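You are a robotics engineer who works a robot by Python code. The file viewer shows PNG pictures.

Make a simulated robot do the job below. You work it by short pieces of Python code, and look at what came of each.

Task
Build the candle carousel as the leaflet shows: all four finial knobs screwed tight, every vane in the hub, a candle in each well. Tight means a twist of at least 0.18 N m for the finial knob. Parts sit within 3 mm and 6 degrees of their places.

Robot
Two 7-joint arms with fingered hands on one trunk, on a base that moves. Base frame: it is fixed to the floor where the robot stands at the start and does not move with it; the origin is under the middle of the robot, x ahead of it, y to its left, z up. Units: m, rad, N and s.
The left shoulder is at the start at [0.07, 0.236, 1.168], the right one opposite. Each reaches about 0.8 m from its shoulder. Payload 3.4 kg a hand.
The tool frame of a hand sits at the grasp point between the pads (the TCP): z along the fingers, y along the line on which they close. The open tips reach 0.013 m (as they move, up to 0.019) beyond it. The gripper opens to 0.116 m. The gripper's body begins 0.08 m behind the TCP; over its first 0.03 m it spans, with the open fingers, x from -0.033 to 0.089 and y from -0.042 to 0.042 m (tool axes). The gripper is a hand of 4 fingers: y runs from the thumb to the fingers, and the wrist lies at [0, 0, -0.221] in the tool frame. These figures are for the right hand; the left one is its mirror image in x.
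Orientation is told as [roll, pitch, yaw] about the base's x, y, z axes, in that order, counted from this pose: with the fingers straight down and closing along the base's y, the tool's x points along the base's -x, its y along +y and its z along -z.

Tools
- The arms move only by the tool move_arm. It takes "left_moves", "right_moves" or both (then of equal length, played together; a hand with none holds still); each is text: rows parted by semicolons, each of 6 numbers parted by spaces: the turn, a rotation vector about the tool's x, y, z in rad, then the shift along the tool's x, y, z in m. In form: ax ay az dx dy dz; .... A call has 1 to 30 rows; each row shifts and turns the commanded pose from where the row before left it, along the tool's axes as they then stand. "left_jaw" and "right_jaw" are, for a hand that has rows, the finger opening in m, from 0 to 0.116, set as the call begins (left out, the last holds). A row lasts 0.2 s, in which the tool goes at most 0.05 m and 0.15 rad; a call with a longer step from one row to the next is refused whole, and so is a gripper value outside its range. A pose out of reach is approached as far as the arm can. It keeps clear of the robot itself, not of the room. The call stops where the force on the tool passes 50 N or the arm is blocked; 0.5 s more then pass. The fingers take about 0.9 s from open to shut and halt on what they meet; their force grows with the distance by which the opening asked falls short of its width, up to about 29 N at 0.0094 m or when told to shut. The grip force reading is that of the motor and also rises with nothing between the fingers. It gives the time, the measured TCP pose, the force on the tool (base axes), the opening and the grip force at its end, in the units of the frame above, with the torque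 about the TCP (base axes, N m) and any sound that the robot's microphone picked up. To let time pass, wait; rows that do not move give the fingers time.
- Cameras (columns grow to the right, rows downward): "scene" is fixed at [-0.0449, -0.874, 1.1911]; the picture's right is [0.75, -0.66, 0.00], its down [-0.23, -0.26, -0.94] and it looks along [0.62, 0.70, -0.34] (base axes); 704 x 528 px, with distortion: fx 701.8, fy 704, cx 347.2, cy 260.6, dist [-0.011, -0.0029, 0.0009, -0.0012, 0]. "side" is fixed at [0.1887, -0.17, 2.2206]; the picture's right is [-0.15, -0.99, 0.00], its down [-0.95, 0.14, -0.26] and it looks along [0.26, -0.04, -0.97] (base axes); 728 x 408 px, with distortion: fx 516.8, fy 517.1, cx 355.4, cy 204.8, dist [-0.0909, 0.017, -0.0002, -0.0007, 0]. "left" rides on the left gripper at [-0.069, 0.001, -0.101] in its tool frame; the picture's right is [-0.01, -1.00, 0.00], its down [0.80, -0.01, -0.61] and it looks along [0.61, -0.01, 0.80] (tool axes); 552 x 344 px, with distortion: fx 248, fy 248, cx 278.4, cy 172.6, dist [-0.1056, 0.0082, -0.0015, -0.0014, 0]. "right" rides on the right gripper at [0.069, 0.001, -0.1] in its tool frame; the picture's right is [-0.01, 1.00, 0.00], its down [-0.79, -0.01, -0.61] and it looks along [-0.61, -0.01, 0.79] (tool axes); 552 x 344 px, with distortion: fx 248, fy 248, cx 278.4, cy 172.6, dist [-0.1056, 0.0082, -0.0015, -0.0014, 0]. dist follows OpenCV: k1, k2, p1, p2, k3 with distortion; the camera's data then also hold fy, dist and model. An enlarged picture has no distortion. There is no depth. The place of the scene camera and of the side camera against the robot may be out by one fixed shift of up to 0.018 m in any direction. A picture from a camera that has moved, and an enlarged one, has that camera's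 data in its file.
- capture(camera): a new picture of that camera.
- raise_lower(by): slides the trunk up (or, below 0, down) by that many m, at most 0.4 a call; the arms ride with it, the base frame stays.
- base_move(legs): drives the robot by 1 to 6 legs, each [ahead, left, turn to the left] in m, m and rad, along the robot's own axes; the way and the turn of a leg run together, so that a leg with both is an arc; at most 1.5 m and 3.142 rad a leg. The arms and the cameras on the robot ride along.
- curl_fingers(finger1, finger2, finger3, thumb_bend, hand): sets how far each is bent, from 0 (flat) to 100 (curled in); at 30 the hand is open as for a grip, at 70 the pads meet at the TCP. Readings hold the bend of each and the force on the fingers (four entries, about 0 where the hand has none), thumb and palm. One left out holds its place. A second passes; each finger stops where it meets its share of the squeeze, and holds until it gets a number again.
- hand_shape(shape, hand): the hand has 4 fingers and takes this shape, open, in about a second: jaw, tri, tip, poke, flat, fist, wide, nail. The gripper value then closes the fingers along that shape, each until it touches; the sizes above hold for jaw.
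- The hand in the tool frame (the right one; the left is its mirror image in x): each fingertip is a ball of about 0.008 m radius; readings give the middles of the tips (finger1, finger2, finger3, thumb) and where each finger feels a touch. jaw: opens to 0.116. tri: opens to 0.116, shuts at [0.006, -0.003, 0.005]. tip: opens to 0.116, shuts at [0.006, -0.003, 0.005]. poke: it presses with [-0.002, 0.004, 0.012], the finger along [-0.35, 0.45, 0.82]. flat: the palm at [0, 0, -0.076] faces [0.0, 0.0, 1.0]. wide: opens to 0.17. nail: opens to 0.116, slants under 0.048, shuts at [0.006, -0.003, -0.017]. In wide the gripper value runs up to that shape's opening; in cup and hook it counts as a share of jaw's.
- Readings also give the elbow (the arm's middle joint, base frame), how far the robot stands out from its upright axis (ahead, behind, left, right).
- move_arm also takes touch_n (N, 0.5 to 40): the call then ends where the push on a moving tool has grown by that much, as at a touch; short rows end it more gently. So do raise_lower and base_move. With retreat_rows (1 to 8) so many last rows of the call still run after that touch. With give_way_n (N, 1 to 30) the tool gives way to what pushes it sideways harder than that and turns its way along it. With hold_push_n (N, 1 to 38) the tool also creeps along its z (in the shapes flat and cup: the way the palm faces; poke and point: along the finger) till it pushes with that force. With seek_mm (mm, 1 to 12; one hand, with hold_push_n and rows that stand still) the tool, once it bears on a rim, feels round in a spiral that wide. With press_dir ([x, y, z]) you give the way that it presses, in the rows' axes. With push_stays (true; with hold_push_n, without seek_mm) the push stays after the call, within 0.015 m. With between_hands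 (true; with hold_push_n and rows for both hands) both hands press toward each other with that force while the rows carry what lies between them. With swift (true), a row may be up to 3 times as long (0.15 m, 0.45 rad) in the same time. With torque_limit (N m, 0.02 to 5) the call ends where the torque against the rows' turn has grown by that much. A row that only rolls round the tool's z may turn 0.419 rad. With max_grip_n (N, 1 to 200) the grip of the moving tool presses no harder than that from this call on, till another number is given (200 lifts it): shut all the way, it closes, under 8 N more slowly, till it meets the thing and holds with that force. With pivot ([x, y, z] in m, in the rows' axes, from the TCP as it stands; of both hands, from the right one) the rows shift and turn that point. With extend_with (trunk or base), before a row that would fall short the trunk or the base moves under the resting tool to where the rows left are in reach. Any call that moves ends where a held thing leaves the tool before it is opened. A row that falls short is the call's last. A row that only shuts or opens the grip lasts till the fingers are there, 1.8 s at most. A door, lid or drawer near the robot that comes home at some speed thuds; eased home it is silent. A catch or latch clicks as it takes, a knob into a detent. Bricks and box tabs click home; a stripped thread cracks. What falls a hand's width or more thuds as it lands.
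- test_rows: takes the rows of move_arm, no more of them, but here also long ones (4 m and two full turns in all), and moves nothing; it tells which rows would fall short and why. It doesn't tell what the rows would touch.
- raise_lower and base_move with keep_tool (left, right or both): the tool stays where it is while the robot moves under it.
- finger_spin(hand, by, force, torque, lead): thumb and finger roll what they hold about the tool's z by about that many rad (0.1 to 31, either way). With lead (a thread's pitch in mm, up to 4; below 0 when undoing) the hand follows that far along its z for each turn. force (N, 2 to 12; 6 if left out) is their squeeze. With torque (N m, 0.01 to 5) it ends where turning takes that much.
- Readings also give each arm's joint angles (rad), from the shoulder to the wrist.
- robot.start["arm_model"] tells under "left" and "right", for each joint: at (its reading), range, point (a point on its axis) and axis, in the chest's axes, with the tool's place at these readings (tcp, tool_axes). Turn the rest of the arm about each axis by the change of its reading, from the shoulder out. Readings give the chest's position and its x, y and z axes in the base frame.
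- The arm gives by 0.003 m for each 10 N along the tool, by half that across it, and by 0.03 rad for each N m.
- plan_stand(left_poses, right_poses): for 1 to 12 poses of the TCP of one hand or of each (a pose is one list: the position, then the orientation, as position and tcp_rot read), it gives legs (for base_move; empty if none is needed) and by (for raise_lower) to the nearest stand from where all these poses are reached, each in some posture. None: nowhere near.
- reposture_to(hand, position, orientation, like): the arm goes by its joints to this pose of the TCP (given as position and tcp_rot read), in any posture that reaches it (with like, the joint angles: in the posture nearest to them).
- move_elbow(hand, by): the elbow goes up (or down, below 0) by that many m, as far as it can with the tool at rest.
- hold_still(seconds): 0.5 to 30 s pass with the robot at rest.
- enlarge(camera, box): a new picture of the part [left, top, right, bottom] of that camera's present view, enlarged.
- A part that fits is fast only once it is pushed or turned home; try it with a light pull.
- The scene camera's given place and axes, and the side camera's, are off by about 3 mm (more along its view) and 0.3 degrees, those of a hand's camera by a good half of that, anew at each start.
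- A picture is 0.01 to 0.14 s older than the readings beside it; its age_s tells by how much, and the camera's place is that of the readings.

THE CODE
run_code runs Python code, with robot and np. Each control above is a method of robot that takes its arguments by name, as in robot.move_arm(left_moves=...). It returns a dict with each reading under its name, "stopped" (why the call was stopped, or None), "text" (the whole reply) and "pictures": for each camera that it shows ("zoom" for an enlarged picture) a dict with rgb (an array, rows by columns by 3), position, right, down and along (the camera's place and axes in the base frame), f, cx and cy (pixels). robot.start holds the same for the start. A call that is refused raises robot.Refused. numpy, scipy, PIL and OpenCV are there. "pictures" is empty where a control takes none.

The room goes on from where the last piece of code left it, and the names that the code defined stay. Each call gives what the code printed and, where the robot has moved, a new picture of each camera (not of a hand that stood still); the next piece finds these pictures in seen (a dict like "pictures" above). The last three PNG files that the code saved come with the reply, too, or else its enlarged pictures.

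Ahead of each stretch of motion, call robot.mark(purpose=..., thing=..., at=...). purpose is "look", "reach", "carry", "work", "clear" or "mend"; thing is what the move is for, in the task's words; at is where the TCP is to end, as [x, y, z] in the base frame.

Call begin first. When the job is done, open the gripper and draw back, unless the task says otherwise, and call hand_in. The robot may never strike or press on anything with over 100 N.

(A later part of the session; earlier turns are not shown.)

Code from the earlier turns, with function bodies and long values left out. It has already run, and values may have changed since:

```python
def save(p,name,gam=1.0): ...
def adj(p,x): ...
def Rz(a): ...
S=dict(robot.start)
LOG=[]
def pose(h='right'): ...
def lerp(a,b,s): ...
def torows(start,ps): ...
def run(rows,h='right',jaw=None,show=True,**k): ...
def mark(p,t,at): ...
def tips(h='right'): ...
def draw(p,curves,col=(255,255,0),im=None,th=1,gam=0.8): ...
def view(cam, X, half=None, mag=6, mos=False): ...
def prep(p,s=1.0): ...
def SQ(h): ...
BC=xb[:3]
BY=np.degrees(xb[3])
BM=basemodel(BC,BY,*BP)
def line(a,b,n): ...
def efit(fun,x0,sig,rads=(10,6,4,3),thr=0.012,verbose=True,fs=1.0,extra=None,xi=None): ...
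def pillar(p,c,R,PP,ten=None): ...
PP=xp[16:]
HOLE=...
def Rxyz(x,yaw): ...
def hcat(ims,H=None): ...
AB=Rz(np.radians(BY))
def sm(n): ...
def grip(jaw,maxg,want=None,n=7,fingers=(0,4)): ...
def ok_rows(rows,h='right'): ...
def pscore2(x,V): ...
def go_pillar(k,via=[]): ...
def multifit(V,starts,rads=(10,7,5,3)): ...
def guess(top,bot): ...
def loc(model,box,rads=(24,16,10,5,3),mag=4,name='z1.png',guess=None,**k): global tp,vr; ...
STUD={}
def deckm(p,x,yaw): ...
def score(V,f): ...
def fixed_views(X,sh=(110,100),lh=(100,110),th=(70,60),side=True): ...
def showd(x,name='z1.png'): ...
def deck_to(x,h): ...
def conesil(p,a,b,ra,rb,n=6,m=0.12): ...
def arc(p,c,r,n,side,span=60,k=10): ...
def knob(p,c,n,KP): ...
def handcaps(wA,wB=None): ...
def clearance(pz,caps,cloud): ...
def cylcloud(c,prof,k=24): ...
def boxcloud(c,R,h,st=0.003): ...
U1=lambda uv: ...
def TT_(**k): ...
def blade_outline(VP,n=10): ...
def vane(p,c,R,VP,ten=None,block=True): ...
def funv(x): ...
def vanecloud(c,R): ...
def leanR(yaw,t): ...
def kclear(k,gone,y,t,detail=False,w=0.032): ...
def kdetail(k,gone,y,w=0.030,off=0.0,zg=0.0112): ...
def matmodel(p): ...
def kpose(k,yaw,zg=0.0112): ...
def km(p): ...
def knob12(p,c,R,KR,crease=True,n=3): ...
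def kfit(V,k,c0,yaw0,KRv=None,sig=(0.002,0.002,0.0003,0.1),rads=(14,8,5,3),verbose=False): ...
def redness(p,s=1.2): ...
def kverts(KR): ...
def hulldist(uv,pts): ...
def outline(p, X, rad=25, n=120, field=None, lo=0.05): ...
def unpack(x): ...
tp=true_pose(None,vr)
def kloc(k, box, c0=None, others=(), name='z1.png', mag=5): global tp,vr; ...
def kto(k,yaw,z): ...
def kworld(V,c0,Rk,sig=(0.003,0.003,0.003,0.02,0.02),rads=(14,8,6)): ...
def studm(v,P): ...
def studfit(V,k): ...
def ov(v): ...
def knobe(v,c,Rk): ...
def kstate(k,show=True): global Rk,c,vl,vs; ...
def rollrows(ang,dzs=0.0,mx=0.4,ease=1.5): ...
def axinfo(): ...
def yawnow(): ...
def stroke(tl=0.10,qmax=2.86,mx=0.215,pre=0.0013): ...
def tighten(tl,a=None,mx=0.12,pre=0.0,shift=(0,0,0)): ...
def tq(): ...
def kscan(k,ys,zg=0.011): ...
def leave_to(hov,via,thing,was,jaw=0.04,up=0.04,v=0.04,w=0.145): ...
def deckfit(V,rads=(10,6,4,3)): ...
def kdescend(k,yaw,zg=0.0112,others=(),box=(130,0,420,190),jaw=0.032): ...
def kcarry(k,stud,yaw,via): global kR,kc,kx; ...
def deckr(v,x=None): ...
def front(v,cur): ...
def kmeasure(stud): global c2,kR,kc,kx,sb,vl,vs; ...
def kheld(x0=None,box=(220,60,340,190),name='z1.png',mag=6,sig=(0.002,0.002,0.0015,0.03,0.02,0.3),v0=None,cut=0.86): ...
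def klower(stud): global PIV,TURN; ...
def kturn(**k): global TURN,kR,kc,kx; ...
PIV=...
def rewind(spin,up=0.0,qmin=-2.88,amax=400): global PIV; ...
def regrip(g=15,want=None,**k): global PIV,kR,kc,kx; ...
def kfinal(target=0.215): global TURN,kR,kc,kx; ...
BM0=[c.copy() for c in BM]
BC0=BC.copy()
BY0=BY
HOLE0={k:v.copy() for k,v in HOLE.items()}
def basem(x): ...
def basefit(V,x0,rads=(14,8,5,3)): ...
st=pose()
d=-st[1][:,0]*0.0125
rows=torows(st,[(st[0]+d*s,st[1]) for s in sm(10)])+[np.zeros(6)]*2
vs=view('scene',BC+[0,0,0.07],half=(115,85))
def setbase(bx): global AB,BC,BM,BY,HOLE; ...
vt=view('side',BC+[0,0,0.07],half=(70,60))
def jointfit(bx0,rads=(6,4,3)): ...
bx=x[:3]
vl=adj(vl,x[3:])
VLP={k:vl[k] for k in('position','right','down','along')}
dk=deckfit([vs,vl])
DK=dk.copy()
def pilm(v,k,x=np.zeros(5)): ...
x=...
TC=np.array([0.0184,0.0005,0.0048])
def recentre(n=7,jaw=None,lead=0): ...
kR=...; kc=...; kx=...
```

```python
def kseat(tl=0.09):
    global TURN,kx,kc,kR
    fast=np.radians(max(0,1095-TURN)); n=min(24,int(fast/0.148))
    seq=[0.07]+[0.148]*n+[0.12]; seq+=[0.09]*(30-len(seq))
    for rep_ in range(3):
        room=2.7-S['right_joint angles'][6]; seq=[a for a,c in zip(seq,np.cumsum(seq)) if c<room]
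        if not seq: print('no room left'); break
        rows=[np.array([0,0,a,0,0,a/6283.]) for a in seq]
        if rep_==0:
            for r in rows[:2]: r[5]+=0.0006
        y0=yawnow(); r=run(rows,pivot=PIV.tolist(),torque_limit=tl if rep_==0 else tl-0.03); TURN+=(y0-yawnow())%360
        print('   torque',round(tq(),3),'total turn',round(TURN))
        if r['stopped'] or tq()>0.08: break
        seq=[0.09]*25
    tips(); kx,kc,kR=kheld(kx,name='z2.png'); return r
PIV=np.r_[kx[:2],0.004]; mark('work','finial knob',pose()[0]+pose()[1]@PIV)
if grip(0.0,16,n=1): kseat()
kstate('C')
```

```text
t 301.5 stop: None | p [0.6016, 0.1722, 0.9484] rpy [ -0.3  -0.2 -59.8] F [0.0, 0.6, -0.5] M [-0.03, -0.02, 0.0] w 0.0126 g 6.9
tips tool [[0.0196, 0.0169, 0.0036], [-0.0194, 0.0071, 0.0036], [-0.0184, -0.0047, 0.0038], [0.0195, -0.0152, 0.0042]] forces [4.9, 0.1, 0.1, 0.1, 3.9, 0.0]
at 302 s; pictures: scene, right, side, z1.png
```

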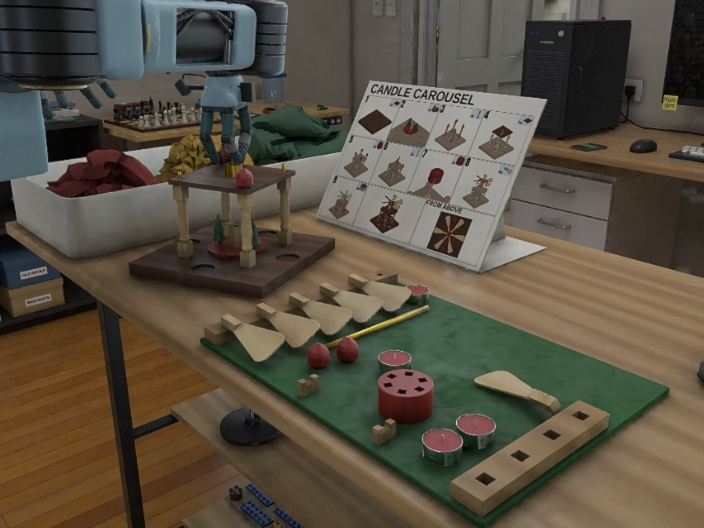

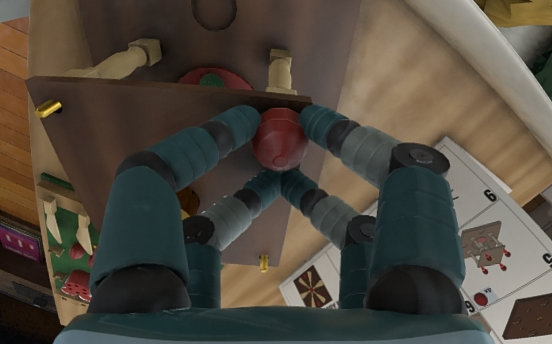

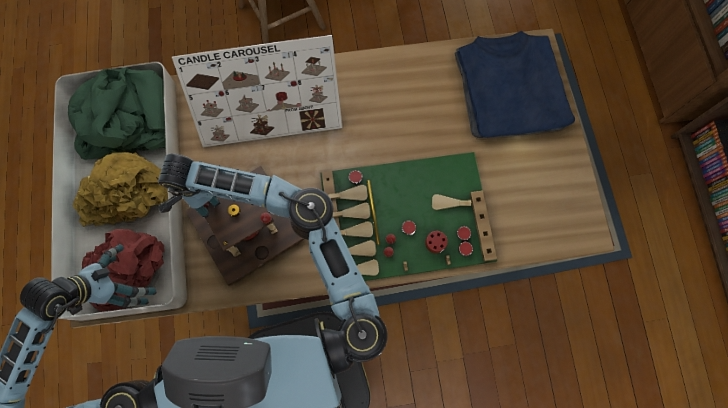

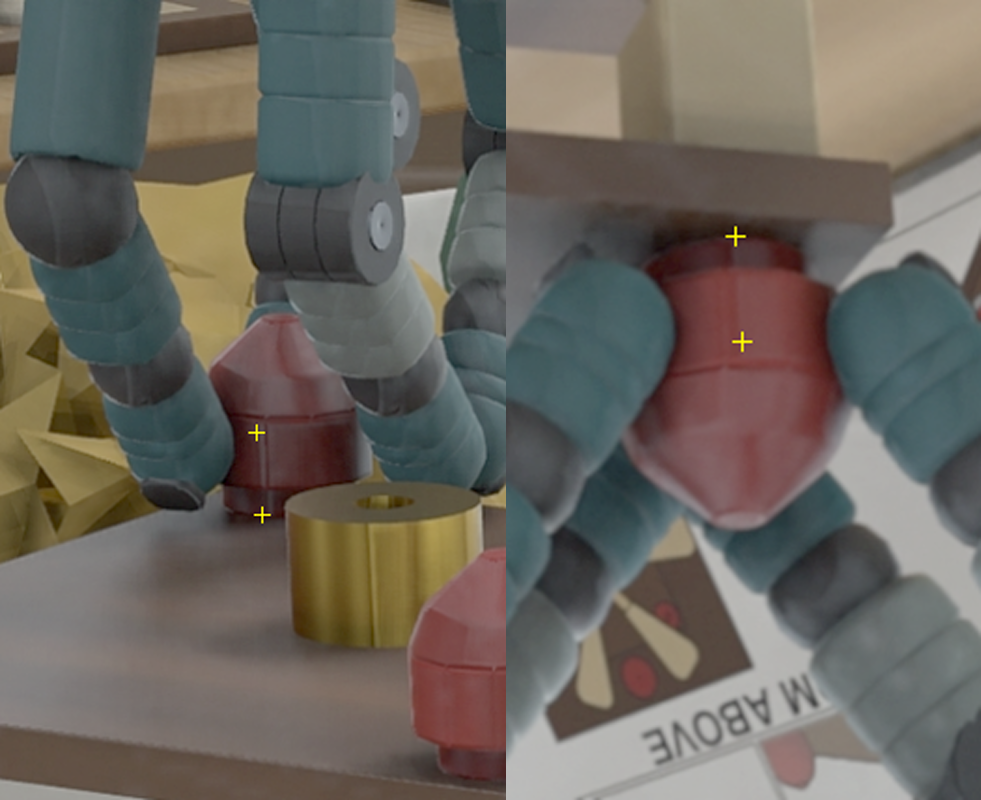

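```python
kx,kc,kR=kheld([0.010,0.001,0.004],box=(220,80,340,200),name='z3.png',sig=(0.003,0.003,0.002,0.03,0.03,0.3),cut=0.7)
def survey(name='z1.png',side=False):
    global vs,vl
    vs=view('scene',BC+[0,0,0.07],half=(115,85)); prep(vs)
    vl=view('left',BC+[0,0,0.07],half=(100,110)); vl['blur']=1.5; vl.update(VLP); prep(vl,1.5)
    b=basefit([vs,vl],bx,rads=(8,5,3)); d=deckfit([vs,vl],rads=(20,12,6,4,3))
    for k in 'ABCD':
        x=efit(lambda x:[(v,pilm(v,k,x)) for v in(vs,vl)],np.zeros(5),[0.002]*3+[0.04]*2,rads=(12,6,4,3),verbose=False); print(k,np.round(1000*x[:3],2),np.round(np.degrees(x[3:]),2))
    save(draw(vs,BM+deckm(vs,d,BY),gam=0.65),name); return b,d
b,d=survey(); print(S['right_touch'] if 'right_touch' in S else None,S['right_bend'],S.get('right_mean force'))
for L in LOG[-8:]: print(L['clock'],L['right_grip_width'],L['right_grasp_force'],L['right_finger forces'],L['right_bend'],L['right_fingertips'][0],L['right_fingertips'][3],L.get('right_touch'),L['right_wrist_force'])
```

```text
knob band in tool [10.25  0.98  3.02] tilt y,x, spin [  1.1   0.1 -14.9] n 40 cost 7.9
base [-1.36  6.21] 1.68 [0.68, 0.56]
deck [ 2.4  -2.97  0.89] [ 0.92  0.26 -0.67] [0.79, 0.64]
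A [-0.46  0.19  0.19] [0.29 0.22]
B [-1.26 -1.54  1.23] [0.79 0.22]
C [ 2.39 -2.52  0.28] [-0.23 -1.32]
D [ 0.06 -0.45  0.53] [0.09 0.79]
[[0.0162, 0.0115, 0.0039], None, None, [0.0162, -0.0103, 0.0039]] [64.0, 71.0, 72.0, 64.0] [0.16, 1.21, -0.12]
294.9 0.0002 28.8 [0.0, 0.0, 0.0, 0.0, 0.0, 0.1] [72.0, 72.0, 72.0, 75.0] [0.0191, 0.0052, 0.0039] [0.0192, 0.0002, 0.0013] None [0.4, 0.4, -0.3]
297.7 0.0363 0.1 [0.1, 0.1, 0.0, 0.0, 0.0, 0.0] [58.0, 58.0, 58.0, 58.0] [0.0191, 0.026, 0.0039] [0.0178, -0.0254, 0.0048] None [0.6, -0.3, -0.1]
298.9 0.016 0.1 [0.1, 0.1, 0.0, 0.0, 0.2, 0.0] [60.0, 68.0, 70.0, 62.0] [0.0183, 0.0217, 0.0052] [0.0173, -0.0197, 0.0057] None [-1.1, 0.6, 0.2]
299.4 0.0142 14.1 [5.9, 0.1, 0.0, 0.0, 5.7, 0.0] [62.0, 71.0, 72.0, 63.0] [0.0193, 0.0206, 0.004] [0.018, -0.0171, 0.0038] [[0.0157, 0.0155, 0.0044], None, None, [0.0166, -0.0103, 0.003]] [0.6, 0.5, 0.6]
300.0 0.0126 6.9 [5.0, 0.1, 0.0, 0.1, 4.2, 0.0] [64.0, 71.0, 72.0, 64.0] [0.0196, 0.0169, 0.0036] [0.0195, -0.0152, 0.0042] [[0.0161, 0.0118, 0.0044], None, None, [0.0166, -0.0087, 0.0029]] [0.0, 0.5, 0.3]
300.5 0.0126 7.2 [4.9, 0.0, 0.0, 0.0, 4.2, 0.0] [64.0, 71.0, 72.0, 64.0] [0.0196, 0.0169, 0.0036] [0.0195, -0.0152, 0.0042] [[0.016, 0.0123, 0.0038], None, None, [0.0161, -0.0099, 0.0031]] [-1.3, 1.6, -0.2]
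301.0 0.0126 7.1 [4.9, 0.0, 0.1, 0.1, 4.0, 0.1] [64.0, 71.0, 72.0, 64.0] [0.0196, 0.0169, 0.0036] [0.0195, -0.0152, 0.0042] [[0.0164, 0.012, 0.0036], None, None, [0.0155, -0.0097, 0.0027]] [-0.7, 1.1, -0.5]
301.5 0.0126 6.9 [4.9, 0.1, 0.1, 0.1, 3.9, 0.0] [64.0, 71.0, 72.0, 64.0] [0.0196, 0.0169, 0.0036] [0.0195, -0.0152, 0.0042] [[0.0162, 0.0115, 0.0039], None, None, [0.0162, -0.0103, 0.0039]] [0.0, 0.6, -0.5]
at 302 s; pictures: z3.png, z1.png
```

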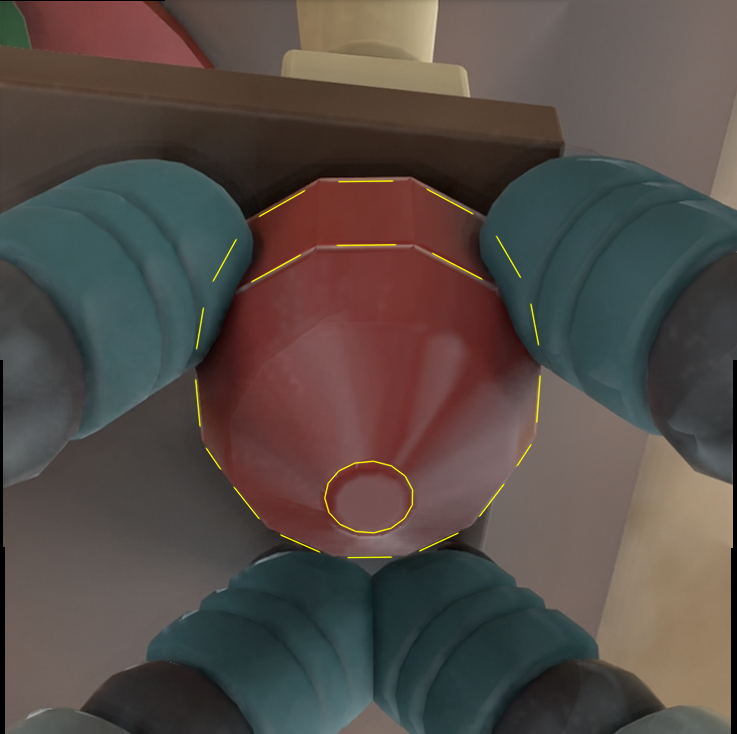

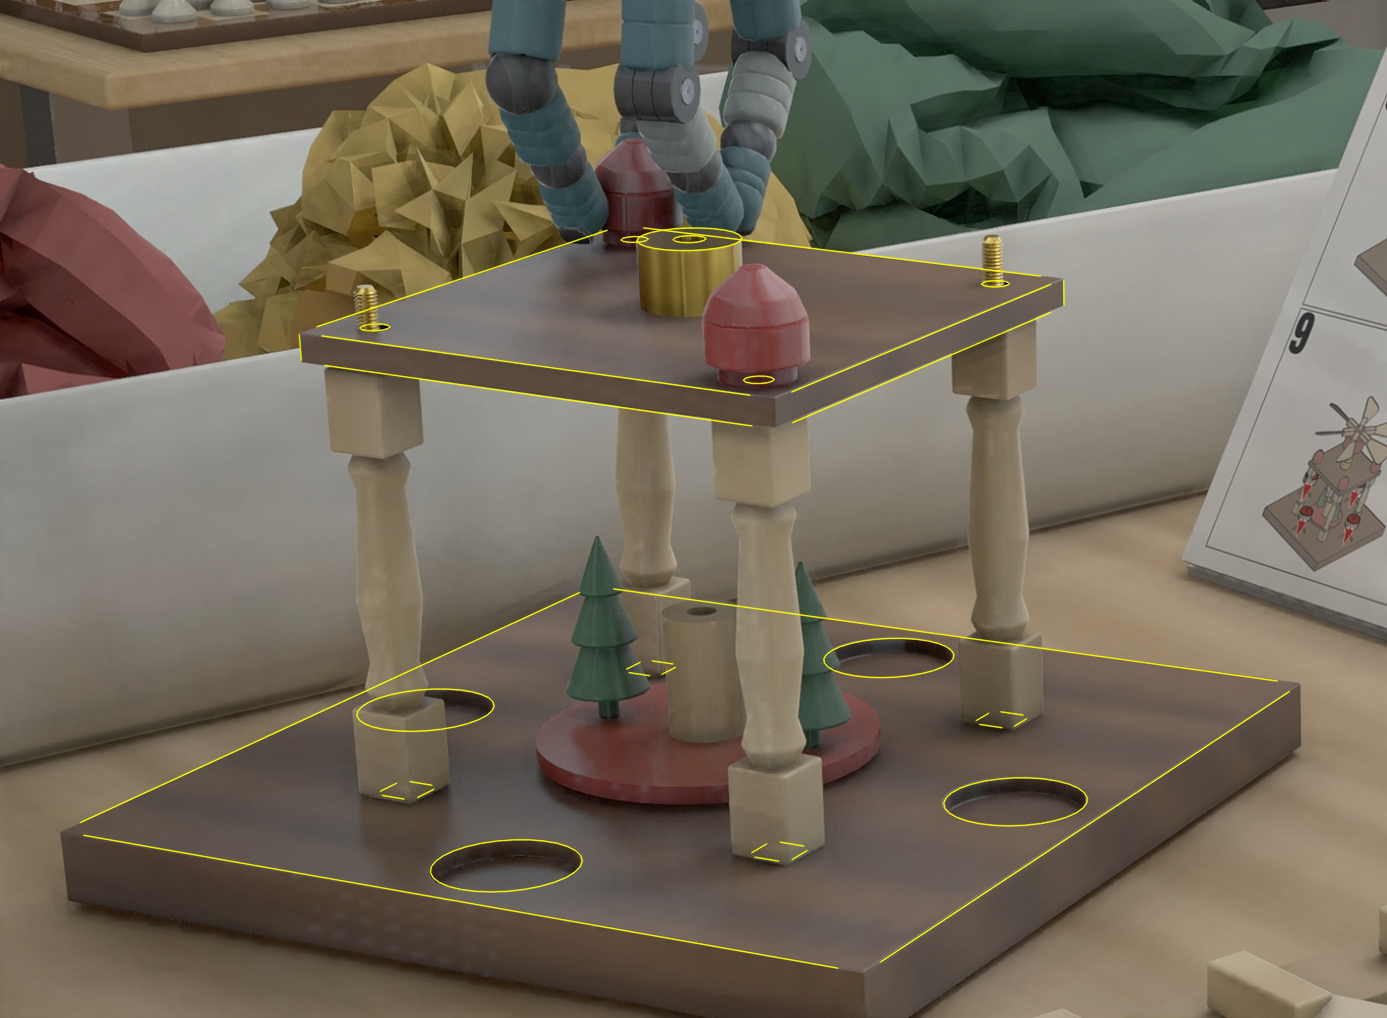

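```python
loc(lambda v:front(v,deckr(v,d)+BM),(0,0,552,190),rads=(20,12,8,5,3),name='z2.png',mag=3)
K=tp[0]+tp[1]@kx[:3]; off=K-(HOLE['C']+[-0.0004,0,0.9294-0.8007+0.0115]); print('knob from upright place',1000*off,'in tool',1000*tp[1].T@off)
Rd=Rxyz(d[3:],BY); print('deck hole C from place',1000*(d[:3]+Rd@[0.0601,0.0601,0]-HOLE['C']))
st=pose(); mv=-np.r_[off[:2],0]; mv[2]=-0.001
if 0.002<np.linalg.norm(mv)<0.009:
    mark('mend','frame of the carousel',st[0]+mv); run(torows(st,[(st[0]+mv*s,st[1]) for s in sm(6)])+[np.zeros(6)]*2); print(S.get('right_mean force')); tips()
    kx,kc,kR=kheld(kx,box=(220,80,340,200),name='z3.png',sig=(0.003,0.003,0.002,0.03,0.03,0.3),cut=0.7); b,d=survey()
```

```text
fit n 136 med|r| 0.7 inl 0.68 x [ 0.0001  0.0003  0.0009  0.0037 -0.0059  0.0015] sd [0.0002 0.0002 0.0001 0.0011 0.0007 0.001 ]
true-read [-2.8089  4.6145 -2.1888]
knob from upright place [ 0.633  -0.4509  2.3018] in tool [-0.7104  0.3236 -2.3006]
deck hole C from place [  1.9431  -3.0582 130.8667]
at 302 s; pictures: none, as the robot has not moved
```

```python
st=pose(); mv=np.array([-0.0023,0.0043,-0.0012])
mark('mend','frame of the carousel',st[0]+mv); run(torows(st,[(st[0]+mv*s,st[1]) for s in sm(6)])+[np.zeros(6)]*2); print(S.get('right_mean force')); tips()
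kx,kc,kR=kheld(kx,box=(220,80,340,200),name='z3.png',sig=(0.003,0.003,0.002,0.03,0.03,0.3),cut=0.7); b,d=survey()
```

```text
t 303.2 stop: None | p [0.5993, 0.1763, 0.9463] rpy [ -0.3  -0.2 -59.8] F [-0.4, 0.7, -0.1] M [-0.02, 0.0, 0.02] w 0.0117 g 7.2
   >> right joints allow a turn about the tool's z of: [5.411, -0.524]
[-0.29, -0.08, -0.39]
tips tool [[0.0201, 0.0164, 0.0024], [-0.0194, 0.0071, 0.0036], [-0.0184, -0.0047, 0.0038], [0.0187, -0.0143, 0.0025]] forces [3.6, 0.0, 0.1, 0.1, 3.6, 0.0]
knob band in tool [7.15 0.96 3.64] tilt y,x, spin [  0.5   0.3 -15.1] n 37 cost 9.9
base [-1.41  6.25] 1.68 [0.69, 0.58]
deck [ 1.8  -1.53  0.08] [ 0.29  0.03 -0.66] [0.77, 0.63]
A [-0.47  0.05  0.23] [-0.24 -0.02]
B [-1.31 -1.61  1.22] [ 0.25 -0.1 ]
C [ 1.66 -1.58 -0.49] [ 0.88 -0.44]
D [-0.05 -0.49  0.44] [-0.88  0.81]
at 303 s; pictures: scene, right, side, z3.png, z1.png
```

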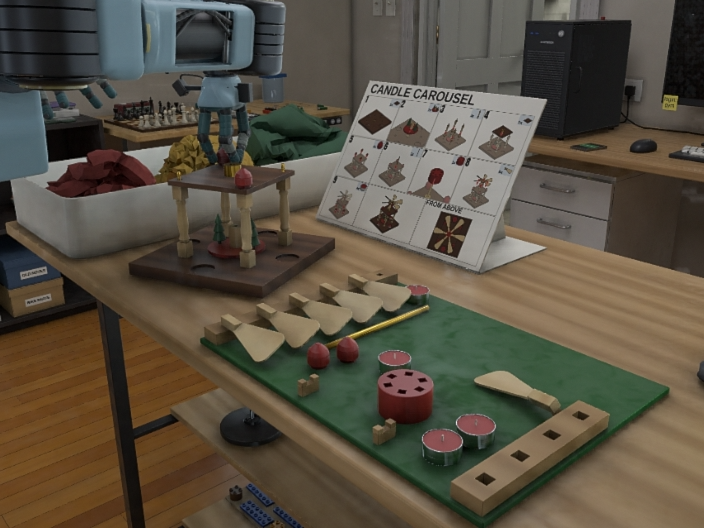

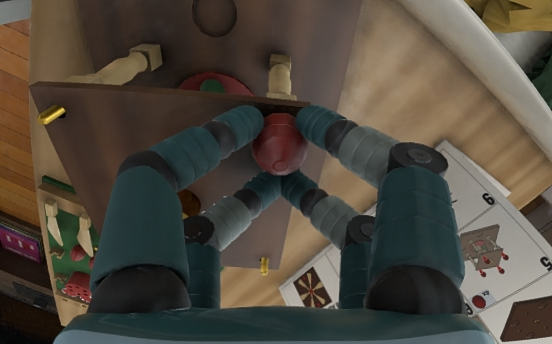

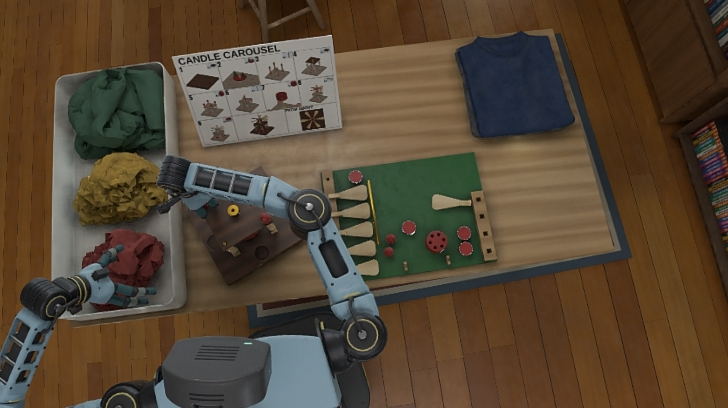

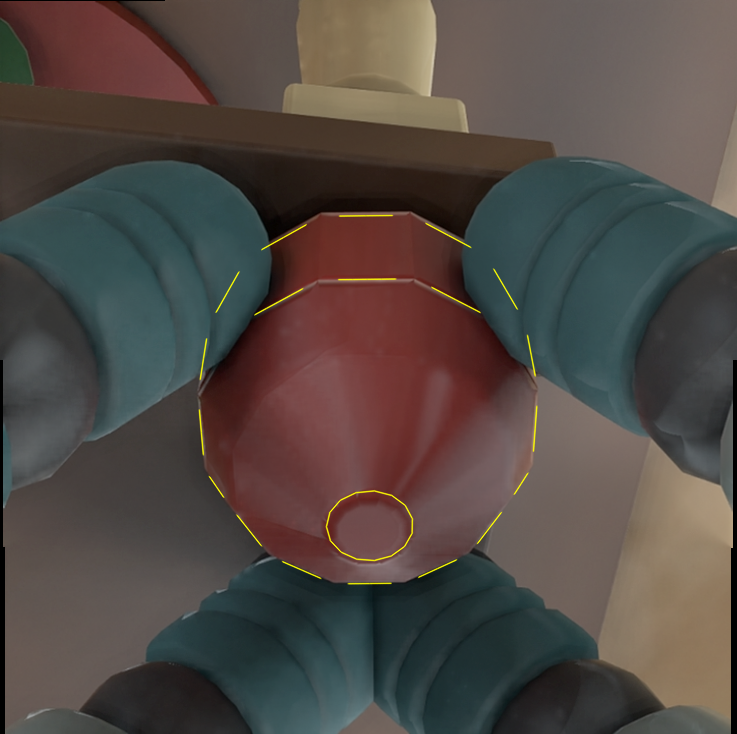

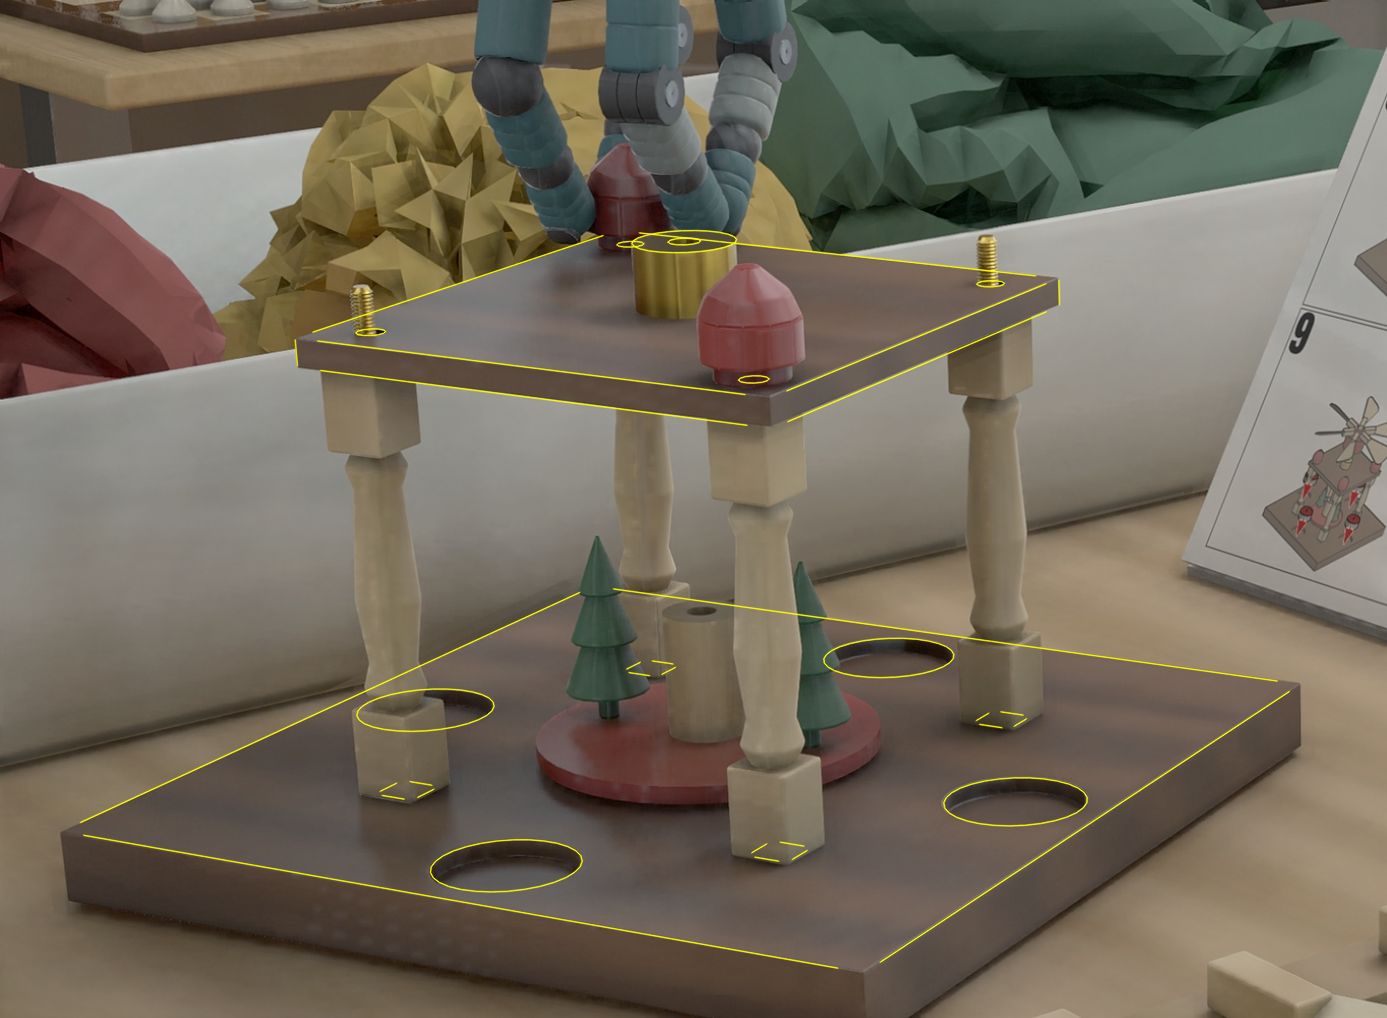

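```python
st=pose(); g=(st[0]+st[1]@np.array([-0.0095,0.0003,-0.0012]),st[1])
mark('mend','finial knob',g[0]); run([np.zeros(6)]+torows(st,[lerp(st,g,s) for s in sm(5)]),jaw=0.034); tips()
kx,kc,kR=kheld(TC,name='z2.png',cut=1.1,sig=(0.003,0.002,0.002,0.01,0.01,0.3)); b,d=survey()
```

```text
t 305.5 stop: None | p [0.6034, 0.1686, 0.9476] rpy [ -0.3  -0.2 -59.8] F [-0.4, -0.4, -0.4] M [-0.03, -0.02, 0.01] w 0.0337 g 0.1
   >> right joints allow a turn about the tool's z of: [5.585, -0.524]
tips tool [[0.0191, 0.0249, 0.0046], [-0.0192, 0.0255, 0.0052], [-0.0192, -0.0251, 0.0056], [0.0187, -0.0248, 0.0031]] forces [0.0, 0.0, 0.1, 0.0, 0.0, 0.0]
knob band in tool [17.42  0.31  5.15] tilt y,x, spin [  0.5   0.4 -14.9] n 83 cost 15.2
base [-1.36  6.32] 1.69 [0.67, 0.56]
deck [ 1.28 -0.79 -0.06] [ 0.14 -0.05 -0.38] [0.76, 0.69]
A [-0.39  0.15  0.27] [-0.11 -0.13]
B [-1.37 -1.5   1.18] [ 0.06 -0.15]
C [ 0.55 -0.29  0.49] [ 0.93 -0.04]
D [ 0.09 -0.24  0.6 ] [-0.03 -0.21]
at 306 s; pictures: scene, right, side, z2.png, z1.png
```

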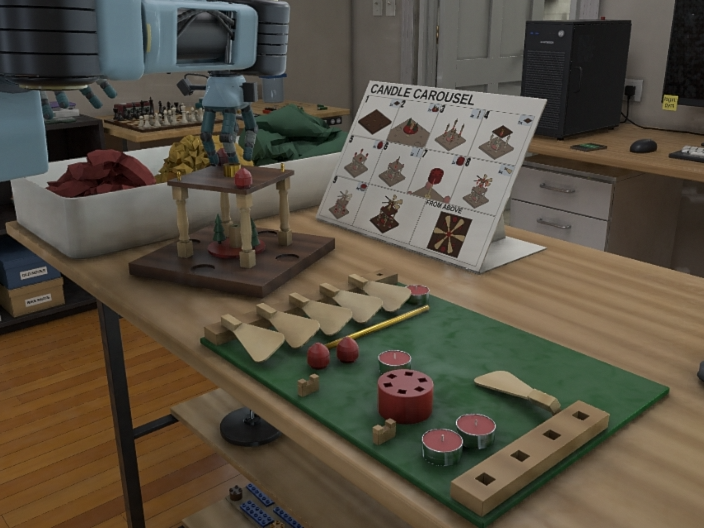

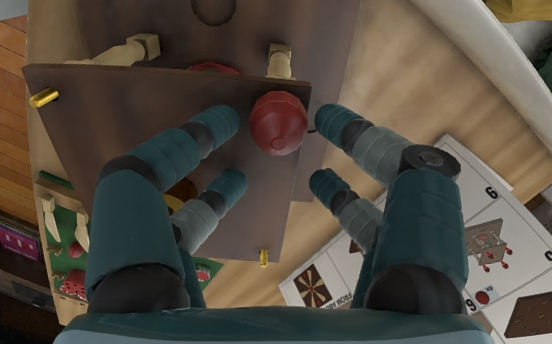

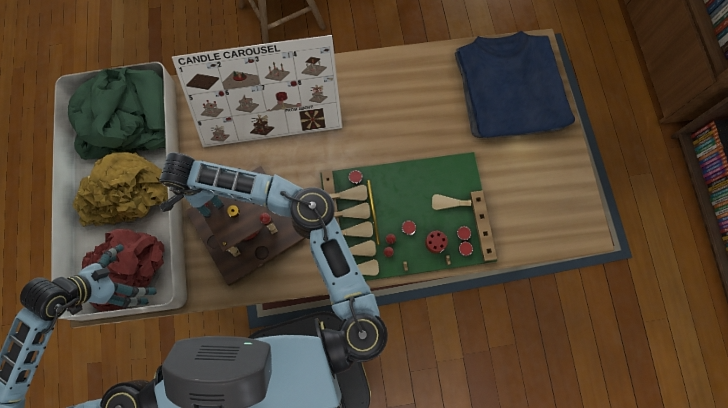

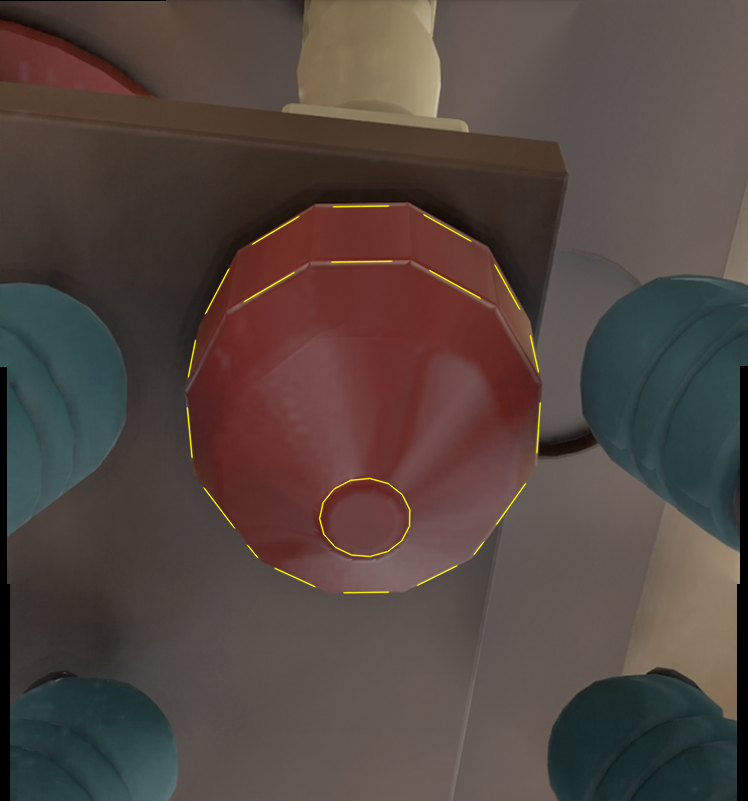

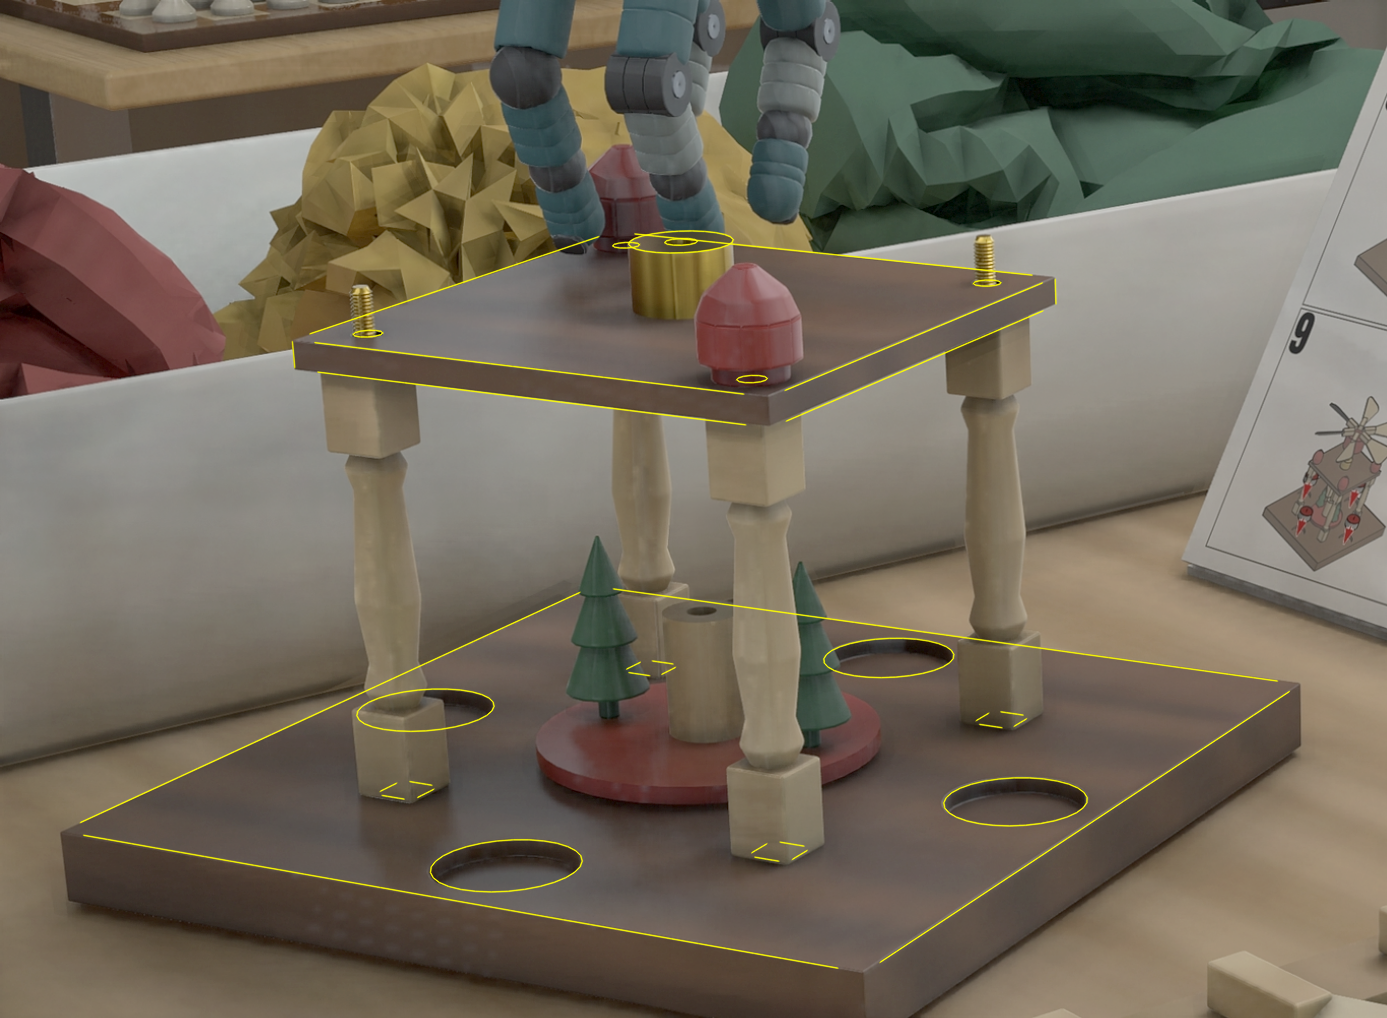

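```python
DK=d.copy()
TC=np.array([0.0187,0.0003,0.0050])
st=pose(); g=(st[0]+st[1]@(kx[:3]-TC),st[1]); mark('mend','finial knob',g[0])
run(torows(st,line(st,g,2)),show=False)
kx,kc,kR=kheld(TC,name=None,cut=1.1,sig=(0.003,0.002,0.002,0.01,0.01,0.3))
def ramp(levels):
    global kx,kc,kR
    x0=kx[0]
    for g in levels:
        grip(0.0,g,n=1,want=0.65*g); kx,kc,kR=kheld(kx,name='z2.png')
        if abs(kx[0]-x0)>0.0012 or abs(kx[0]-0.0187)>0.0016 or min(S['right_finger forces'][i] for i in(0,4))<0.6*g: print('knob is shifting'); return False
    return True
if abs(kx[0]-TC[0])<0.0006: ok=ramp([8,15])
```

```text
knob band in tool [18.71  0.26  5.58] tilt y,x, spin [  0.3   0.4 -15. ] n 84 cost 16.1
t 309.9 stop: None | p [0.6038, 0.168, 0.9474] rpy [ -0.3  -0.2 -59.8] F [0.6, 0.8, -0.1] M [0.02, -0.01, 0.0] w 0.0153 g 5.3
tips tool [[0.0197, 0.0173, 0.0054], [-0.0193, 0.0069, 0.004], [-0.0185, -0.0052, 0.0038], [0.0196, -0.0201, 0.0045]] forces [3.8, 0.1, 0.1, 0.1, 3.9, 0.1]
knob band in tool [16.99 -0.86  5.19] tilt y,x, spin [ 1.5  0.1 -9.1] n 20 cost 11.6
knob is shifting
at 310 s; pictures: scene, right, side, z2.png
```

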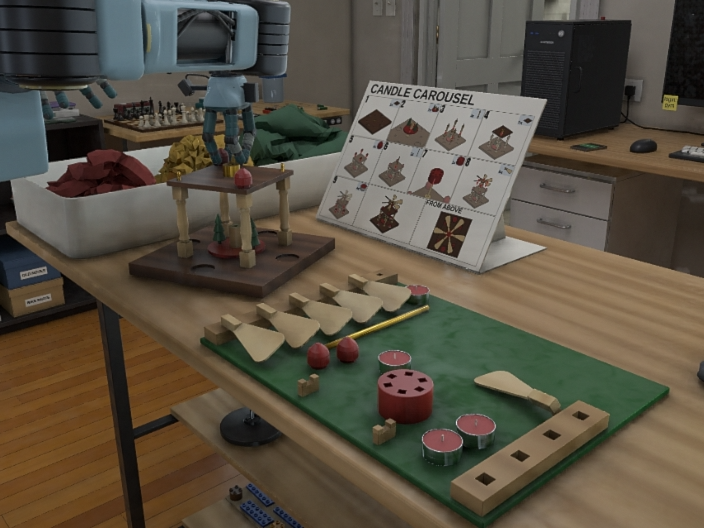

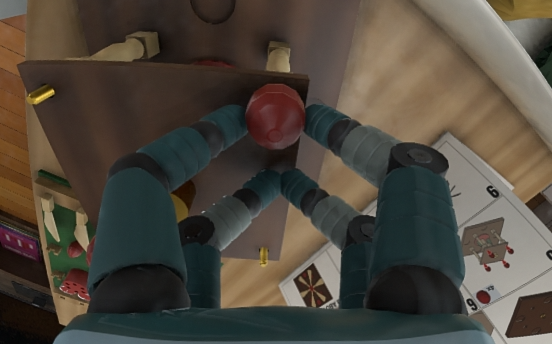

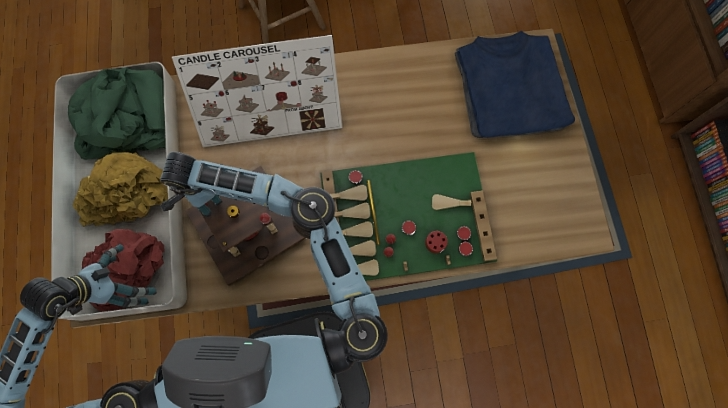

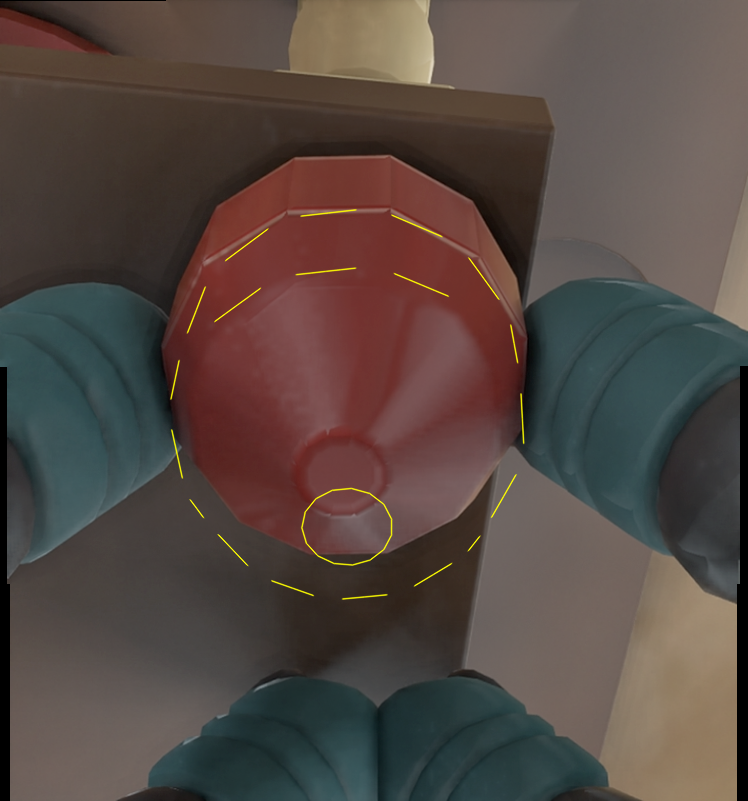

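```python
PIV=np.array([0.0188,0.0003,0.004]); mark('mend','finial knob',pose()[0]+pose()[1]@PIV)
run([np.zeros(6)]+rollrows(np.radians(21),0,mx=0.14),jaw=0.034,pivot=PIV.tolist()); tips()
kx,kc,kR=kheld(TC,name='z2.png',cut=1.1,sig=(0.003,0.002,0.002,0.01,0.01,0.3)); b,d=survey()
```

```text
t 312.3 stop: None | p [0.5968, 0.1652, 0.9482] rpy [ -0.5  -0.3 -80.9] F [0.7, 1.0, 0.4] M [-0.01, 0.0, 0.02] w 0.0343 g 0.2
   >> right joints allow a turn about the tool's z of: [5.061, -0.873]
tips tool [[0.0191, 0.0247, 0.0048], [-0.0189, 0.0253, 0.0045], [-0.0184, -0.0249, 0.0048], [0.0189, -0.0247, 0.0043]] forces [0.0, 0.2, 0.0, 0.0, 0.0, 0.0]
knob band in tool [17.66 -1.42  5.05] tilt y,x, spin [ 0.  -0.1  7. ] n 24 cost 5.6
base [-1.43  6.3 ] 1.68 [0.67, 0.56]
deck [-0.92  0.46 -0.06] [ 0.03 -0.03  0.22] [0.79, 0.63]
A [-0.42  0.07  0.28] [-0.14 -0.12]
B [-1.5  -1.46  1.23] [ 0.08 -0.13]
C [ 0.88 -1.39 -0.53] [ 0.39 -0.82]
D [ 0.03 -0.3   0.62] [-0.05 -0.19]
at 312 s; pictures: scene, right, side, z2.png, z1.png
```

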